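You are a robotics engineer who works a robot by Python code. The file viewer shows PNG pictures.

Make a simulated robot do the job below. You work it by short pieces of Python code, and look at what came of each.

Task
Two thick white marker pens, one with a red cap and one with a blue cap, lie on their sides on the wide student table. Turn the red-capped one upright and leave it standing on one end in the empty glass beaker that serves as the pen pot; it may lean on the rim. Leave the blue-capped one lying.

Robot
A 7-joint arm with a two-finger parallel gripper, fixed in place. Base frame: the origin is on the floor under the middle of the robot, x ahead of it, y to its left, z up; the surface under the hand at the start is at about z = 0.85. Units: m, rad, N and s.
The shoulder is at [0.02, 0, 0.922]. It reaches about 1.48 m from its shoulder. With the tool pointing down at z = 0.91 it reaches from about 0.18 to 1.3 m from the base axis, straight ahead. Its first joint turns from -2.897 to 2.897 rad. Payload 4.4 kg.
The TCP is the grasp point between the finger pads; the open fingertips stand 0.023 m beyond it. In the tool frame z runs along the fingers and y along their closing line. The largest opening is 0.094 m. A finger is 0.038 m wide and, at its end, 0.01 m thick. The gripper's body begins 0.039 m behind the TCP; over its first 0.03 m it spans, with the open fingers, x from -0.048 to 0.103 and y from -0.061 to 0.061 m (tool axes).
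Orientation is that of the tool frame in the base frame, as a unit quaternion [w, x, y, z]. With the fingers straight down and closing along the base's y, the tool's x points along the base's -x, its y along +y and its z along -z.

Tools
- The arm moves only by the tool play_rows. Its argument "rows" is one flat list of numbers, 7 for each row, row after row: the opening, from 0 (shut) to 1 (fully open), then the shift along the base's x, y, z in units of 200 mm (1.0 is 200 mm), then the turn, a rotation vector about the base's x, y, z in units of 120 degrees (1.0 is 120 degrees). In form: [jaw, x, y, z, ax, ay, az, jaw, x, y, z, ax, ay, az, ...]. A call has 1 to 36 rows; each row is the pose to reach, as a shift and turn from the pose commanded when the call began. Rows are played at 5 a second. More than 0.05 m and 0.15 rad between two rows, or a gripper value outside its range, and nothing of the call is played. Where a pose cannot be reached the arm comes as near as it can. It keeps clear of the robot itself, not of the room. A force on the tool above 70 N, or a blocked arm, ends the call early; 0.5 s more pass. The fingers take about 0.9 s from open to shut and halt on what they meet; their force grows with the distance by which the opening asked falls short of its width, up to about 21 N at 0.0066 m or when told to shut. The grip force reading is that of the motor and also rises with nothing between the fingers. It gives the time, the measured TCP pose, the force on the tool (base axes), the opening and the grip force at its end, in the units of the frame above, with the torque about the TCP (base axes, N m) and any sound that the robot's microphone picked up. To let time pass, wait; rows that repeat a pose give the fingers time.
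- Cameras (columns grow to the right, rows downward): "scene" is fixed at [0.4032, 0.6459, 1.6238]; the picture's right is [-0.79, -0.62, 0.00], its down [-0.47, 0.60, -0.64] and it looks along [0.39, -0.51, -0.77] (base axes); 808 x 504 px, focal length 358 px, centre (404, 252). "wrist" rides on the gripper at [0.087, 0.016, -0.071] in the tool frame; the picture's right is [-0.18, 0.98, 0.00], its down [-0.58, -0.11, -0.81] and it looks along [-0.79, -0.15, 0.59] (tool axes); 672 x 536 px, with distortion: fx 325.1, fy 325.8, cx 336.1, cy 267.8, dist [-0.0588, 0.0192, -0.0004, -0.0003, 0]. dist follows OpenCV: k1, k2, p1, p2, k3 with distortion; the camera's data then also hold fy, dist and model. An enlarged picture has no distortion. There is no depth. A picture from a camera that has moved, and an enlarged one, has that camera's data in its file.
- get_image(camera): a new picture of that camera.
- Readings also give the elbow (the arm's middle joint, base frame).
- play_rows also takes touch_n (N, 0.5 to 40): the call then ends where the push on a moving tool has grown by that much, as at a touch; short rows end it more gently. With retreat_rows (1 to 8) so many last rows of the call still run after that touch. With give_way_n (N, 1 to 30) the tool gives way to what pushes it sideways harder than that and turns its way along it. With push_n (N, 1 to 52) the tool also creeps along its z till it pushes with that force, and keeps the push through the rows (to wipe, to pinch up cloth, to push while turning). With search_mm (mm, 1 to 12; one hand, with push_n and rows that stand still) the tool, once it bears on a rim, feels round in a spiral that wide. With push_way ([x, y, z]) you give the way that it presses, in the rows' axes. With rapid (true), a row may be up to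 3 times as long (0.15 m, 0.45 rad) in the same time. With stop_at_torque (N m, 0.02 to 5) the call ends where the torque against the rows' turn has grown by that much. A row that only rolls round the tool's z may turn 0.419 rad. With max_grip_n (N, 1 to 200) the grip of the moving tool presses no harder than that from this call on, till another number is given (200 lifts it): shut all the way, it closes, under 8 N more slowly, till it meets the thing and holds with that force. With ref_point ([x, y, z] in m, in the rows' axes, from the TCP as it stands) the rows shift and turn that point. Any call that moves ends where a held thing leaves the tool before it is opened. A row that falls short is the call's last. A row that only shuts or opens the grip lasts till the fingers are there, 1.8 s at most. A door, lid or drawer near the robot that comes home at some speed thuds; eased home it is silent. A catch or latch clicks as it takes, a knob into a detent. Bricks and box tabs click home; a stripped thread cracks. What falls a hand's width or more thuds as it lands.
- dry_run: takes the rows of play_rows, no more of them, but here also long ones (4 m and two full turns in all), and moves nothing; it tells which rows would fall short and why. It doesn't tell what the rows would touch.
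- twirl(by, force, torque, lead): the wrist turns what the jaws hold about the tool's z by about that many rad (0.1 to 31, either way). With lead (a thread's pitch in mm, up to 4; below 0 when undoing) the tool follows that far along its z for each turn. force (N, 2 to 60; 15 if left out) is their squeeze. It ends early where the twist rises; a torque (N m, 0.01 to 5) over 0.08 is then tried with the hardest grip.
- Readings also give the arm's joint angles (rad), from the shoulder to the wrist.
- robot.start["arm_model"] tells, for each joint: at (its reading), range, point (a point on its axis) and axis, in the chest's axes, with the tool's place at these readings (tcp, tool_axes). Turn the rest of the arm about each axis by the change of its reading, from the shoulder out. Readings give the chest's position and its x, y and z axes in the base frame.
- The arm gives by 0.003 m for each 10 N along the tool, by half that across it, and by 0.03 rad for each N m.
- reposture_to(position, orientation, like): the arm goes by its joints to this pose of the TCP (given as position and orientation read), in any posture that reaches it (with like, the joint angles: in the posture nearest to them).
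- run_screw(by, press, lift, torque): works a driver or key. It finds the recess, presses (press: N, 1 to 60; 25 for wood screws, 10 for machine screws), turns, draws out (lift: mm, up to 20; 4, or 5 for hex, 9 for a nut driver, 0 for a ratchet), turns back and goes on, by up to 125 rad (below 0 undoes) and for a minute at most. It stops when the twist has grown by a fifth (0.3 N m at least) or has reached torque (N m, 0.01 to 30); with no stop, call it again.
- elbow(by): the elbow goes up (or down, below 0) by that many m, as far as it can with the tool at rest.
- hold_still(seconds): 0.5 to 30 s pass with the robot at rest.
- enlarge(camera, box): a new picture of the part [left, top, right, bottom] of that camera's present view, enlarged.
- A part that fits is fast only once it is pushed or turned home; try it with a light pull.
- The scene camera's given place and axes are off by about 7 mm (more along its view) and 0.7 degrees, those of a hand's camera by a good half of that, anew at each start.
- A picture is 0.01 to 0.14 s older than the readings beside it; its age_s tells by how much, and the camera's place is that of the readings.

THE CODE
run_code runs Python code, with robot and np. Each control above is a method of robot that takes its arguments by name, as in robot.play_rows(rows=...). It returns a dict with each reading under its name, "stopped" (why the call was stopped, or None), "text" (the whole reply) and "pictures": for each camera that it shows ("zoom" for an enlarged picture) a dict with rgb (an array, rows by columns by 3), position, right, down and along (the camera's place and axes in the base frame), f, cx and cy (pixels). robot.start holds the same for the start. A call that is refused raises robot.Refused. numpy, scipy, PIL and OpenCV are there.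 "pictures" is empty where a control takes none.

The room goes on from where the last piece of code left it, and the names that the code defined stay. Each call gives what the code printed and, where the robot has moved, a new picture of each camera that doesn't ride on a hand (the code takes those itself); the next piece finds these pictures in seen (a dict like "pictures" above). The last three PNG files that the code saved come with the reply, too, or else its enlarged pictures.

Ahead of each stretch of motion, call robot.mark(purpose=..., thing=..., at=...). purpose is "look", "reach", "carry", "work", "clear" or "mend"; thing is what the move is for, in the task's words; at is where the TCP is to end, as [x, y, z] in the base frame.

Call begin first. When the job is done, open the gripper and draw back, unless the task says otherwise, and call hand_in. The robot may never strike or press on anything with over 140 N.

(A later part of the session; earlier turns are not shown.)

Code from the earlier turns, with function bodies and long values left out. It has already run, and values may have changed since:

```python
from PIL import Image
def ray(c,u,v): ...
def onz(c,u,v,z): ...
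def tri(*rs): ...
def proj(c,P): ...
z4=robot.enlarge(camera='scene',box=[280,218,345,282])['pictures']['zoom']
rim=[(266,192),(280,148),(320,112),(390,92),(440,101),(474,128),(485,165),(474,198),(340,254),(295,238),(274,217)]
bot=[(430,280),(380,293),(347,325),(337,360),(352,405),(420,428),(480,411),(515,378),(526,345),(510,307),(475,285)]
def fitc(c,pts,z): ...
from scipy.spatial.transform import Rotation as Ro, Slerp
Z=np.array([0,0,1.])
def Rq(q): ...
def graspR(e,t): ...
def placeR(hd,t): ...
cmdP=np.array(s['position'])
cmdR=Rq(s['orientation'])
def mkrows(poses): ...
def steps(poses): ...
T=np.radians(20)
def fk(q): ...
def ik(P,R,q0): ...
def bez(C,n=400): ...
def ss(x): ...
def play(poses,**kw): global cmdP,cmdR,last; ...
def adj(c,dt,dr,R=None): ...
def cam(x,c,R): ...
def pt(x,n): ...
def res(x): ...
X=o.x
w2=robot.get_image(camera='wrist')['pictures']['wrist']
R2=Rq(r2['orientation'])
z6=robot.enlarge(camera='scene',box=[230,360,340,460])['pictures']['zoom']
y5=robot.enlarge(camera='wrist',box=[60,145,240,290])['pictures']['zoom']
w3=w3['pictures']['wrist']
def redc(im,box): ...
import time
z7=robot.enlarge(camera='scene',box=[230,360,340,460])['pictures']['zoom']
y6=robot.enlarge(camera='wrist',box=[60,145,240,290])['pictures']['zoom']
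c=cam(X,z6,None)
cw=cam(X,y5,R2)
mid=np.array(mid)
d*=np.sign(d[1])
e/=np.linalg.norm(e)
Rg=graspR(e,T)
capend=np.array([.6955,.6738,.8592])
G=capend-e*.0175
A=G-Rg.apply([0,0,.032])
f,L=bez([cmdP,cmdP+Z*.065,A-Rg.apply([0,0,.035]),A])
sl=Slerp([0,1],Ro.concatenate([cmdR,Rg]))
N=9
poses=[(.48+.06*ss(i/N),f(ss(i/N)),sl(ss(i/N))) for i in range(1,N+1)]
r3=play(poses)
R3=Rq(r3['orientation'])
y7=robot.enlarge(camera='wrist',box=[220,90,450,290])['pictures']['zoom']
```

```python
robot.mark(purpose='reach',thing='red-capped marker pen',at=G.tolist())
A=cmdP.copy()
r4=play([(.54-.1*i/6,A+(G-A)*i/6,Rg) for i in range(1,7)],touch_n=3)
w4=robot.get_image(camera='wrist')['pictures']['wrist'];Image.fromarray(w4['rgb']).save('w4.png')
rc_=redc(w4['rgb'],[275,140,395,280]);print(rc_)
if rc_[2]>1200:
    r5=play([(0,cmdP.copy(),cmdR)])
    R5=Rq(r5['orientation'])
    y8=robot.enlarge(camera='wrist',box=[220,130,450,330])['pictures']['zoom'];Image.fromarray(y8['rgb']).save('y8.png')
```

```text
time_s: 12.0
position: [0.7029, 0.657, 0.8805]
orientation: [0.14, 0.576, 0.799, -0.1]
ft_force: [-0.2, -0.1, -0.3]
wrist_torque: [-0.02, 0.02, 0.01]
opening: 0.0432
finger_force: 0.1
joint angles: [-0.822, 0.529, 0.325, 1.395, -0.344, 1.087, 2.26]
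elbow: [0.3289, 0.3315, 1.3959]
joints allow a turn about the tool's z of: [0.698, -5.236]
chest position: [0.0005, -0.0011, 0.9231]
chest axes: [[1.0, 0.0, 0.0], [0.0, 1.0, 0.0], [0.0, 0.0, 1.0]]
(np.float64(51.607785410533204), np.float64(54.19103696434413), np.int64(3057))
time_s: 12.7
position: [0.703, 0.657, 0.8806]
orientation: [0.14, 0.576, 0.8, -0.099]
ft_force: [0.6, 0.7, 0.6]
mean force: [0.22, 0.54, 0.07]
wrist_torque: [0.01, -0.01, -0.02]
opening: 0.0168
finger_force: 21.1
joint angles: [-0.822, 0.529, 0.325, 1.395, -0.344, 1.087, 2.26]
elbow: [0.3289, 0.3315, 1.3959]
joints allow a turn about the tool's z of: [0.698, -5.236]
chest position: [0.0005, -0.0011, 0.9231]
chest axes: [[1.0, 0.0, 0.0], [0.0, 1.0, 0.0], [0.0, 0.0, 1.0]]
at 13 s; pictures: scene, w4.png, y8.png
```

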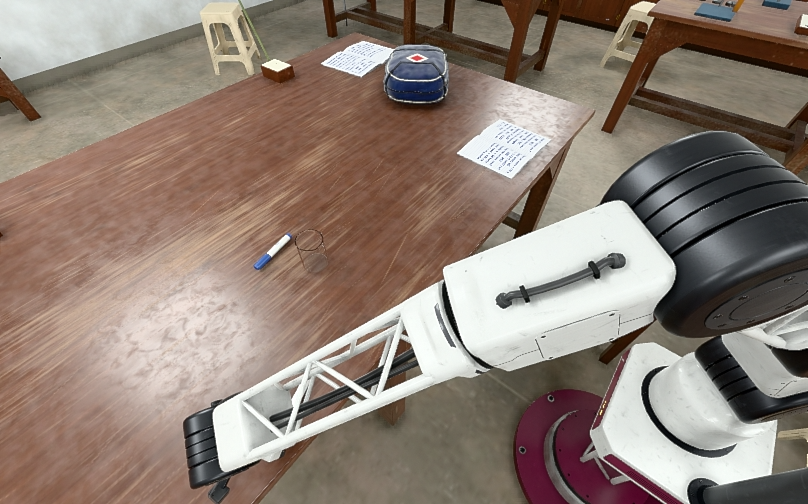

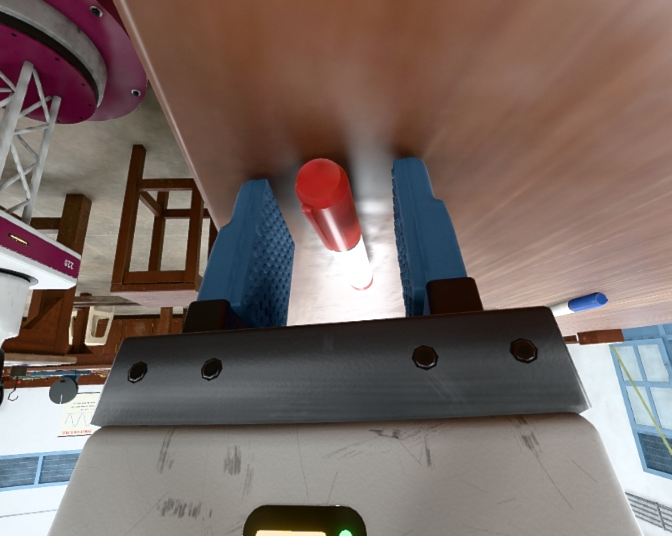

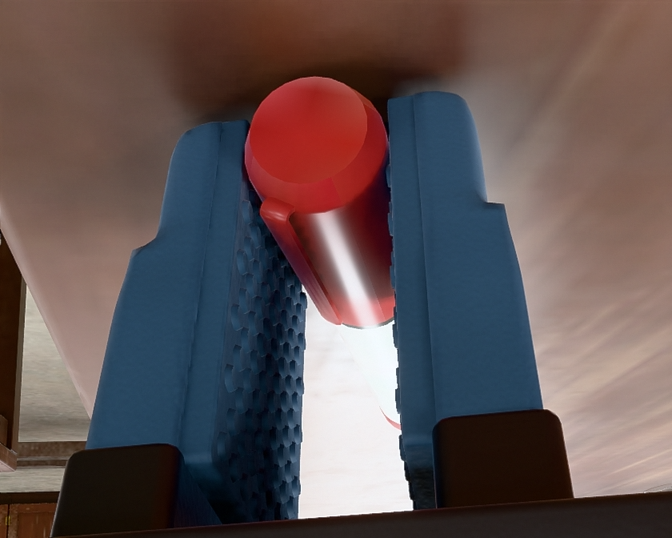

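```python
P5=np.array(r5['position'])
capT=R5.inv().apply(capend-P5);capT[1]=0
axT=np.array([np.cos(T),0,-np.sin(T)]);tailT=capT-.1354*axT
print(capT,tailT)
print(fitc(cam(X,z4,None),bot,.852),[(z,fitc(cam(X,z4,None),rim,z)[0]) for z in(.943,.945,.947)])
B=np.array([.961,.326,.85])
Rp=placeR(np.radians(92),T)
Hp=B+Z*.125-Rp.apply(tailT)
f,L=bez([cmdP,cmdP+Z*.2,Hp+[-.1,.13,.06],Hp]);sl=Slerp([0,1],Ro.concatenate([cmdR,Rp]));N=23
poses=[(0,f(ss(i/N)),sl(ss((i/N-.12)/.88))) for i in range(1,N+1)]
print(L,steps(poses))
ok=True
for j,P,R in poses:
    t=P+R.apply(tailT);dd=np.linalg.norm((t-B)[:2]);print(P,t,round(dd,3),(P+R.apply([0,0,-.177]))[2].round(3))
    if t[2]<.857 or (dd<.08 and t[2]<.97):ok=False
if ok:
    robot.mark(purpose='carry',thing='red-capped marker pen',at=(B+Z*.003-Rp.apply(tailT)).tolist())
    r6=play(poses);R6=Rq(r6['orientation']);P6=np.array(r6['position'])
    y9=robot.enlarge(camera='wrist',box=[220,130,480,340])['pictures']['zoom'];Image.fromarray(y9['rgb']).save('y9.png')
    z8=robot.enlarge(camera='scene',box=[230,150,380,285])['pictures']['zoom'];Image.fromarray(z8['rgb']).save('z8.png')
    print(proj(cam(X,z8,None),[P6+R6.apply(capT),P6+R6.apply(tailT),B+Z*.095,B+Z*.002]))
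```

```text
[0.0245 0.     0.014 ] [-0.1028  0.      0.0603]
(array([0.9622, 0.326 , 0.0325]), np.float64(0.0014047348269157975)) [(0.943, array([0.9638, 0.3245, 0.0346])), (0.945, array([0.9621, 0.3254, 0.0345])), (0.947, array([0.9605, 0.3264, 0.0344]))]
0.5616613270047396 (np.float64(0.036592238225118895), 0.11771975774729346)
[0.7011 0.6572 0.8824] [0.7388 0.5462 0.8609] 0.313 1.049
[0.7013 0.657  0.8913] [0.739  0.546  0.8698] 0.313 1.058
[0.7021 0.6559 0.9054] [0.7397 0.5449 0.8839] 0.311 1.072
[0.704  0.6533 0.924 ] [0.7413 0.5426 0.9005] 0.309 1.091
[0.7077 0.6481 0.9461] [0.7443 0.5381 0.9184] 0.303 1.115
[0.714  0.6394 0.9705] [0.7494 0.5308 0.9366] 0.294 1.142
[0.7233 0.6266 0.9956] [0.7571 0.5203 0.9538] 0.282 1.17
[0.7356 0.6097 1.02  ] [0.7674 0.5067 0.9691] 0.265 1.196
[0.7507 0.5889 1.0424] [0.7802 0.4907 0.9816] 0.245 1.219
[0.7681 0.565  1.062 ] [0.7949 0.4732 0.991 ] 0.222 1.238
[0.7872 0.5389 1.0784] [0.8111 0.4548 0.9974] 0.198 1.251
[0.8074 0.5113 1.0915] [0.8282 0.4366 1.0011] 0.173 1.258
[0.8281 0.4831 1.1013] [0.8457 0.4189 1.0025] 0.148 1.26
[0.8488 0.455  1.1079] [0.8633 0.4023 1.002 ] 0.124 1.257
[0.869  0.4278 1.1115] [0.8805 0.387  1.0002] 0.101 1.249
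[0.8882 0.402  1.1126] [0.8969 0.3732 0.9973] 0.08 1.237
[0.9059 0.3782 1.1114] [0.9122 0.361  0.9937] 0.06 1.223
[0.9218 0.3571 1.1085] [0.9259 0.3505 0.9896] 0.043 1.207
[0.9355 0.339  1.1045] [0.9379 0.3418 0.9854] 0.028 1.191
[0.9466 0.3243 1.1001] [0.9476 0.335  0.9814] 0.016 1.176
[0.9548 0.3135 1.0961] [0.9549 0.33   0.9781] 0.007 1.164
[0.96   0.3068 1.0932] [0.9594 0.327  0.9758] 0.002 1.156
[0.9617 0.3045 1.0922] [0.961 0.326 0.975] 0.0 1.153
time_s: 17.8
position: [0.9638, 0.3055, 1.0924]
orientation: [-0.415, 0.57, 0.588, 0.397]
ft_force: [-0.3, -0.5, 0.2]
wrist_torque: [0.01, 0.01, 0.0]
opening: 0.0167
finger_force: 21.3
joint angles: [-0.145, 0.407, 0.361, 1.36, 1.325, 1.302, 1.07]
elbow: [0.4197, 0.056, 1.442]
joints allow a turn about the tool's z of: [1.92, -4.189]
chest position: [0.0005, -0.0011, 0.9231]
chest axes: [[1.0, -0.0001, 0.0], [0.0001, 1.0, 0.0], [0.0, 0.0, 1.0]]
[[357.0992 145.4779]
 [407.2531 306.0153]
 [419.2836 336.5701]
 [445.359  421.5253]]
at 18 s; pictures: scene, y9.png, z8.png
```

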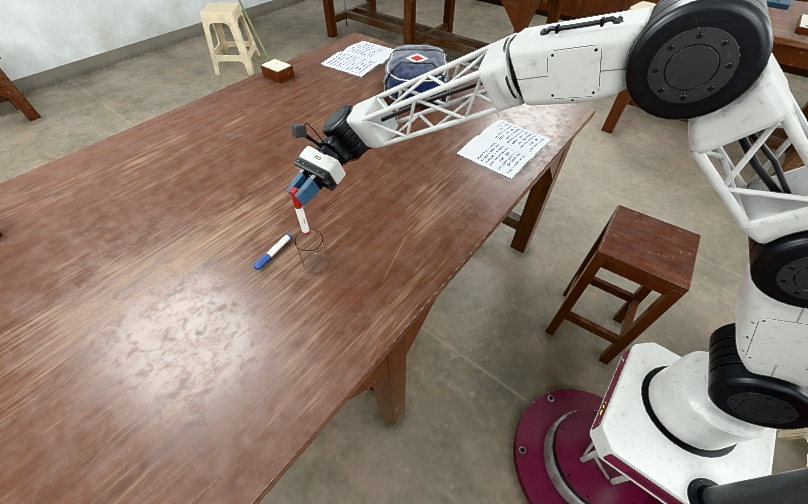

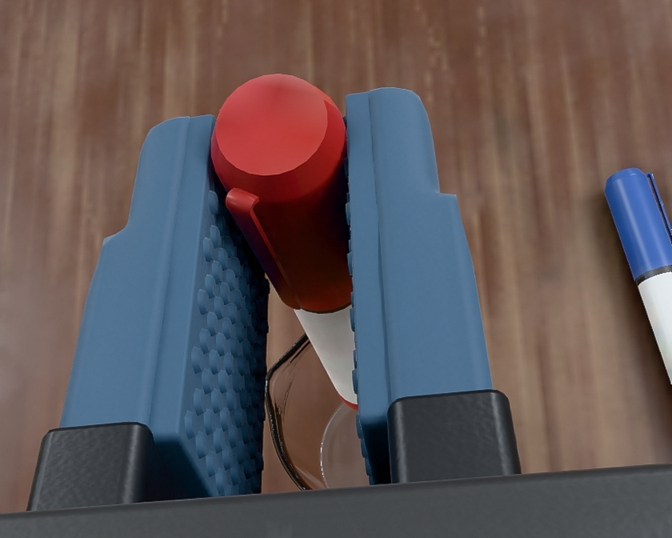

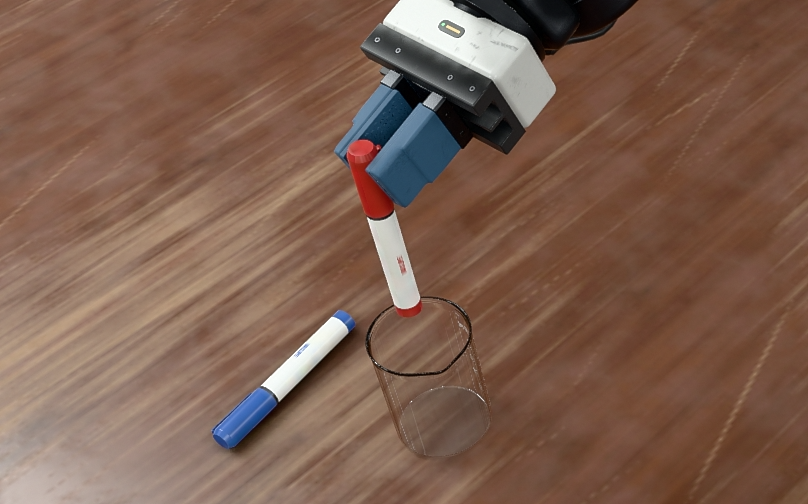

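```python
cw=cam(X,y9,R6)
print([round(np.linalg.norm((onz(cw,u,v,.945)-B)[:2]),4) for u,v in[(305,339),(268,378),(274,435),(305,487)]])
print([round(np.linalg.norm((onz(cw,u,v,.852)-B)[:2]),4) for u,v in[(321,452),(338,408),(327,484)]])
A=cmdP.copy();D=A+[-.001,0,-.111];N=8
robot.mark(purpose='carry',thing='red-capped marker pen',at=(D-Z*.012).tolist())
r=play([(0,A+(D-A)*ss(i/N),Rp) for i in range(1,N+1)])
if not r['stopped']:
    r=play([(0,D-Z*.002*i,Rp) for i in range(1,9)],touch_n=1.5)
r7=r;R7=Rq(r7['orientation']);P7=np.array(r7['position']);print(P7+R7.apply(tailT))
y10=robot.enlarge(camera='wrist',box=[220,130,480,340])['pictures']['zoom'];Image.fromarray(y10['rgb']).save('y10.png')
z9=robot.enlarge(camera='scene',box=[265,195,365,285])['pictures']['zoom'];Image.fromarray(z9['rgb']).save('z9.png')
```

```text
[np.float64(0.0314), np.float64(0.0354), np.float64(0.033), np.float64(0.0336)]
[np.float64(0.0306), np.float64(0.0304), np.float64(0.0309)]
time_s: 19.7
position: [0.9621, 0.3047, 0.9796]
orientation: [-0.415, 0.57, 0.588, 0.397]
ft_force: [0.0, 0.1, -0.6]
wrist_torque: [0.0, 0.02, 0.01]
opening: 0.0167
finger_force: 21.1
joint angles: [-0.145, 0.466, 0.421, 1.372, 1.361, 1.272, 0.939]
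elbow: [0.4596, 0.0613, 1.3998]
joints allow a turn about the tool's z of: [2.094, -4.014]
chest position: [0.0005, -0.0011, 0.9231]
chest axes: [[1.0, 0.0, 0.0], [0.0, 1.0, 0.0], [0.0, 0.0, 1.0]]
time_s: 21.5
position: [0.962, 0.3053, 0.9732]
orientation: [-0.414, 0.57, 0.589, 0.397]
ft_force: [-0.3, -0.1, -0.1]
wrist_torque: [-0.01, -0.01, -0.04]
opening: 0.0167
finger_force: 20.7
joint angles: [-0.145, 0.471, 0.426, 1.37, 1.363, 1.271, 0.929]
elbow: [0.4628, 0.0636, 1.3979]
joints allow a turn about the tool's z of: [2.094, -4.014]
chest position: [0.0005, -0.0011, 0.9231]
chest axes: [[1.0, 0.0, 0.0], [0.0, 1.0, 0.0], [0.0, 0.0, 1.0]]
stopped in row 6: the force on the tool changed by as much as was asked; the commanded pose now lies on the row's line, as far along as the tool got
[0.9607 0.3267 0.856 ]
at 21 s; pictures: scene, y10.png, z9.png
```

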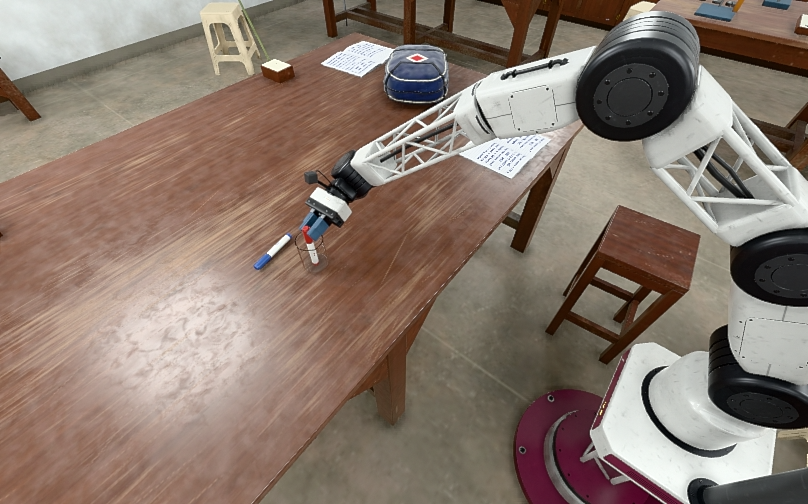

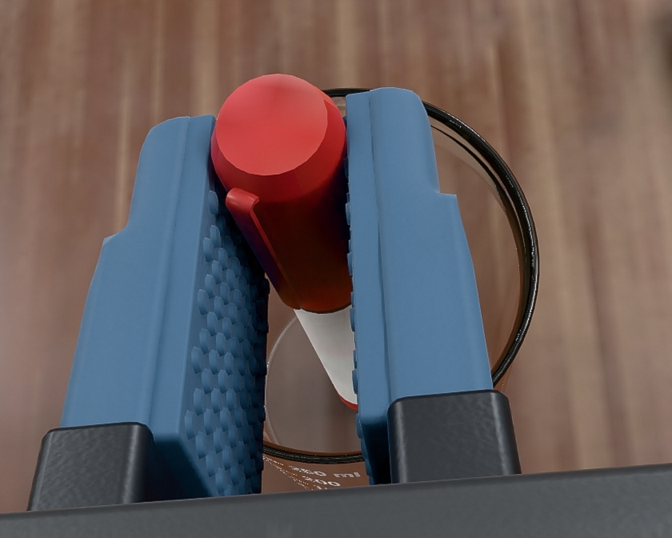

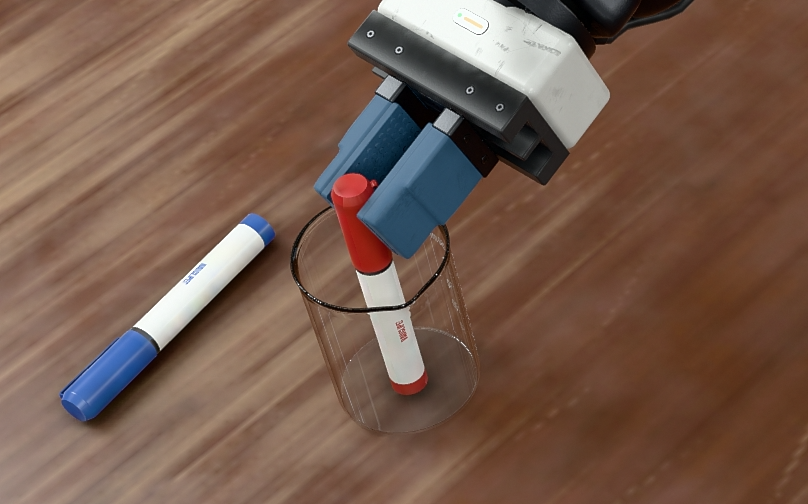

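```python
A=cmdP.copy();h=np.array([np.cos(np.radians(92)),np.sin(np.radians(92)),0]);E=A+Z*.12-h*.09
robot.mark(purpose='clear',thing='red-capped marker pen',at=E.tolist())
f,L=bez([A,A+Z*.05-h*.012,E]);N=9
poses=[(.38,A,cmdR)]+[(.38+.62*ss((i/N-.2)/.7),f(ss(i/N)),cmdR) for i in range(1,N+1)]
r8=play(poses);R8=Rq(r8['orientation'])
za=robot.enlarge(camera='scene',box=[245,195,365,285])['pictures']['zoom']
time.sleep(2.5)
zb=robot.enlarge(camera='scene',box=[245,195,365,285])['pictures']['zoom'];Image.fromarray(zb['rgb']).save('zb.png')
wb=robot.get_image(camera='wrist')['pictures']['wrist'];Image.fromarray(wb['rgb']).save('wb.png')
print(redc(za['rgb'],[250,100,650,480]),redc(zb['rgb'],[250,100,650,480]))
```

```text
time_s: 24.3
position: [0.9652, 0.2145, 1.0933]
orientation: [-0.413, 0.57, 0.588, 0.397]
ft_force: [0.1, 0.4, -0.1]
wrist_torque: [0.0, 0.01, 0.04]
opening: 0.0938
finger_force: 0.0
joint angles: [-0.051, 0.393, 0.368, 1.374, 1.281, 1.372, 1.042]
elbow: [0.4185, 0.0201, 1.4437]
joints allow a turn about the tool's z of: [1.92, -4.189]
chest position: [0.0005, -0.0011, 0.9231]
chest axes: [[1.0, 0.0, 0.0], [0.0, 1.0, 0.0], [0.0, 0.0, 1.0]]
(np.float64(172.91435945565462), np.float64(136.87611450023462), np.int64(4262)) (np.float64(172.90578861026484), np.float64(136.80126552613078), np.int64(4267))
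at 24 s; pictures: scene, zb.png, wb.png
```

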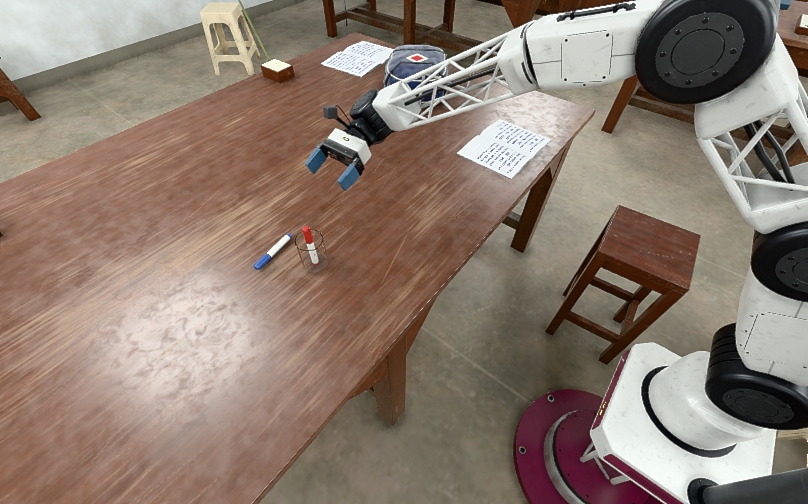

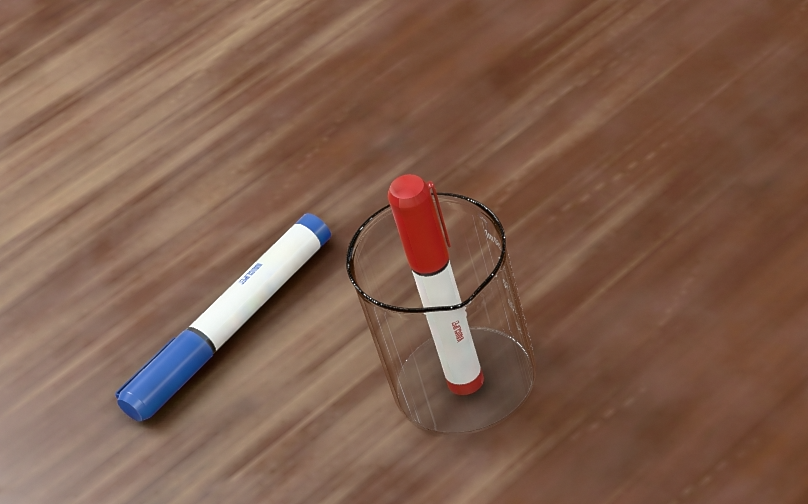

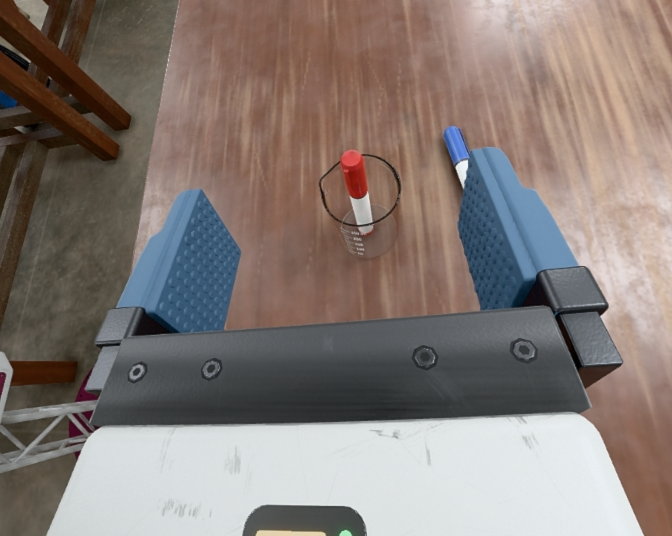

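Request:
hand_in()

```text
Handed in.
```

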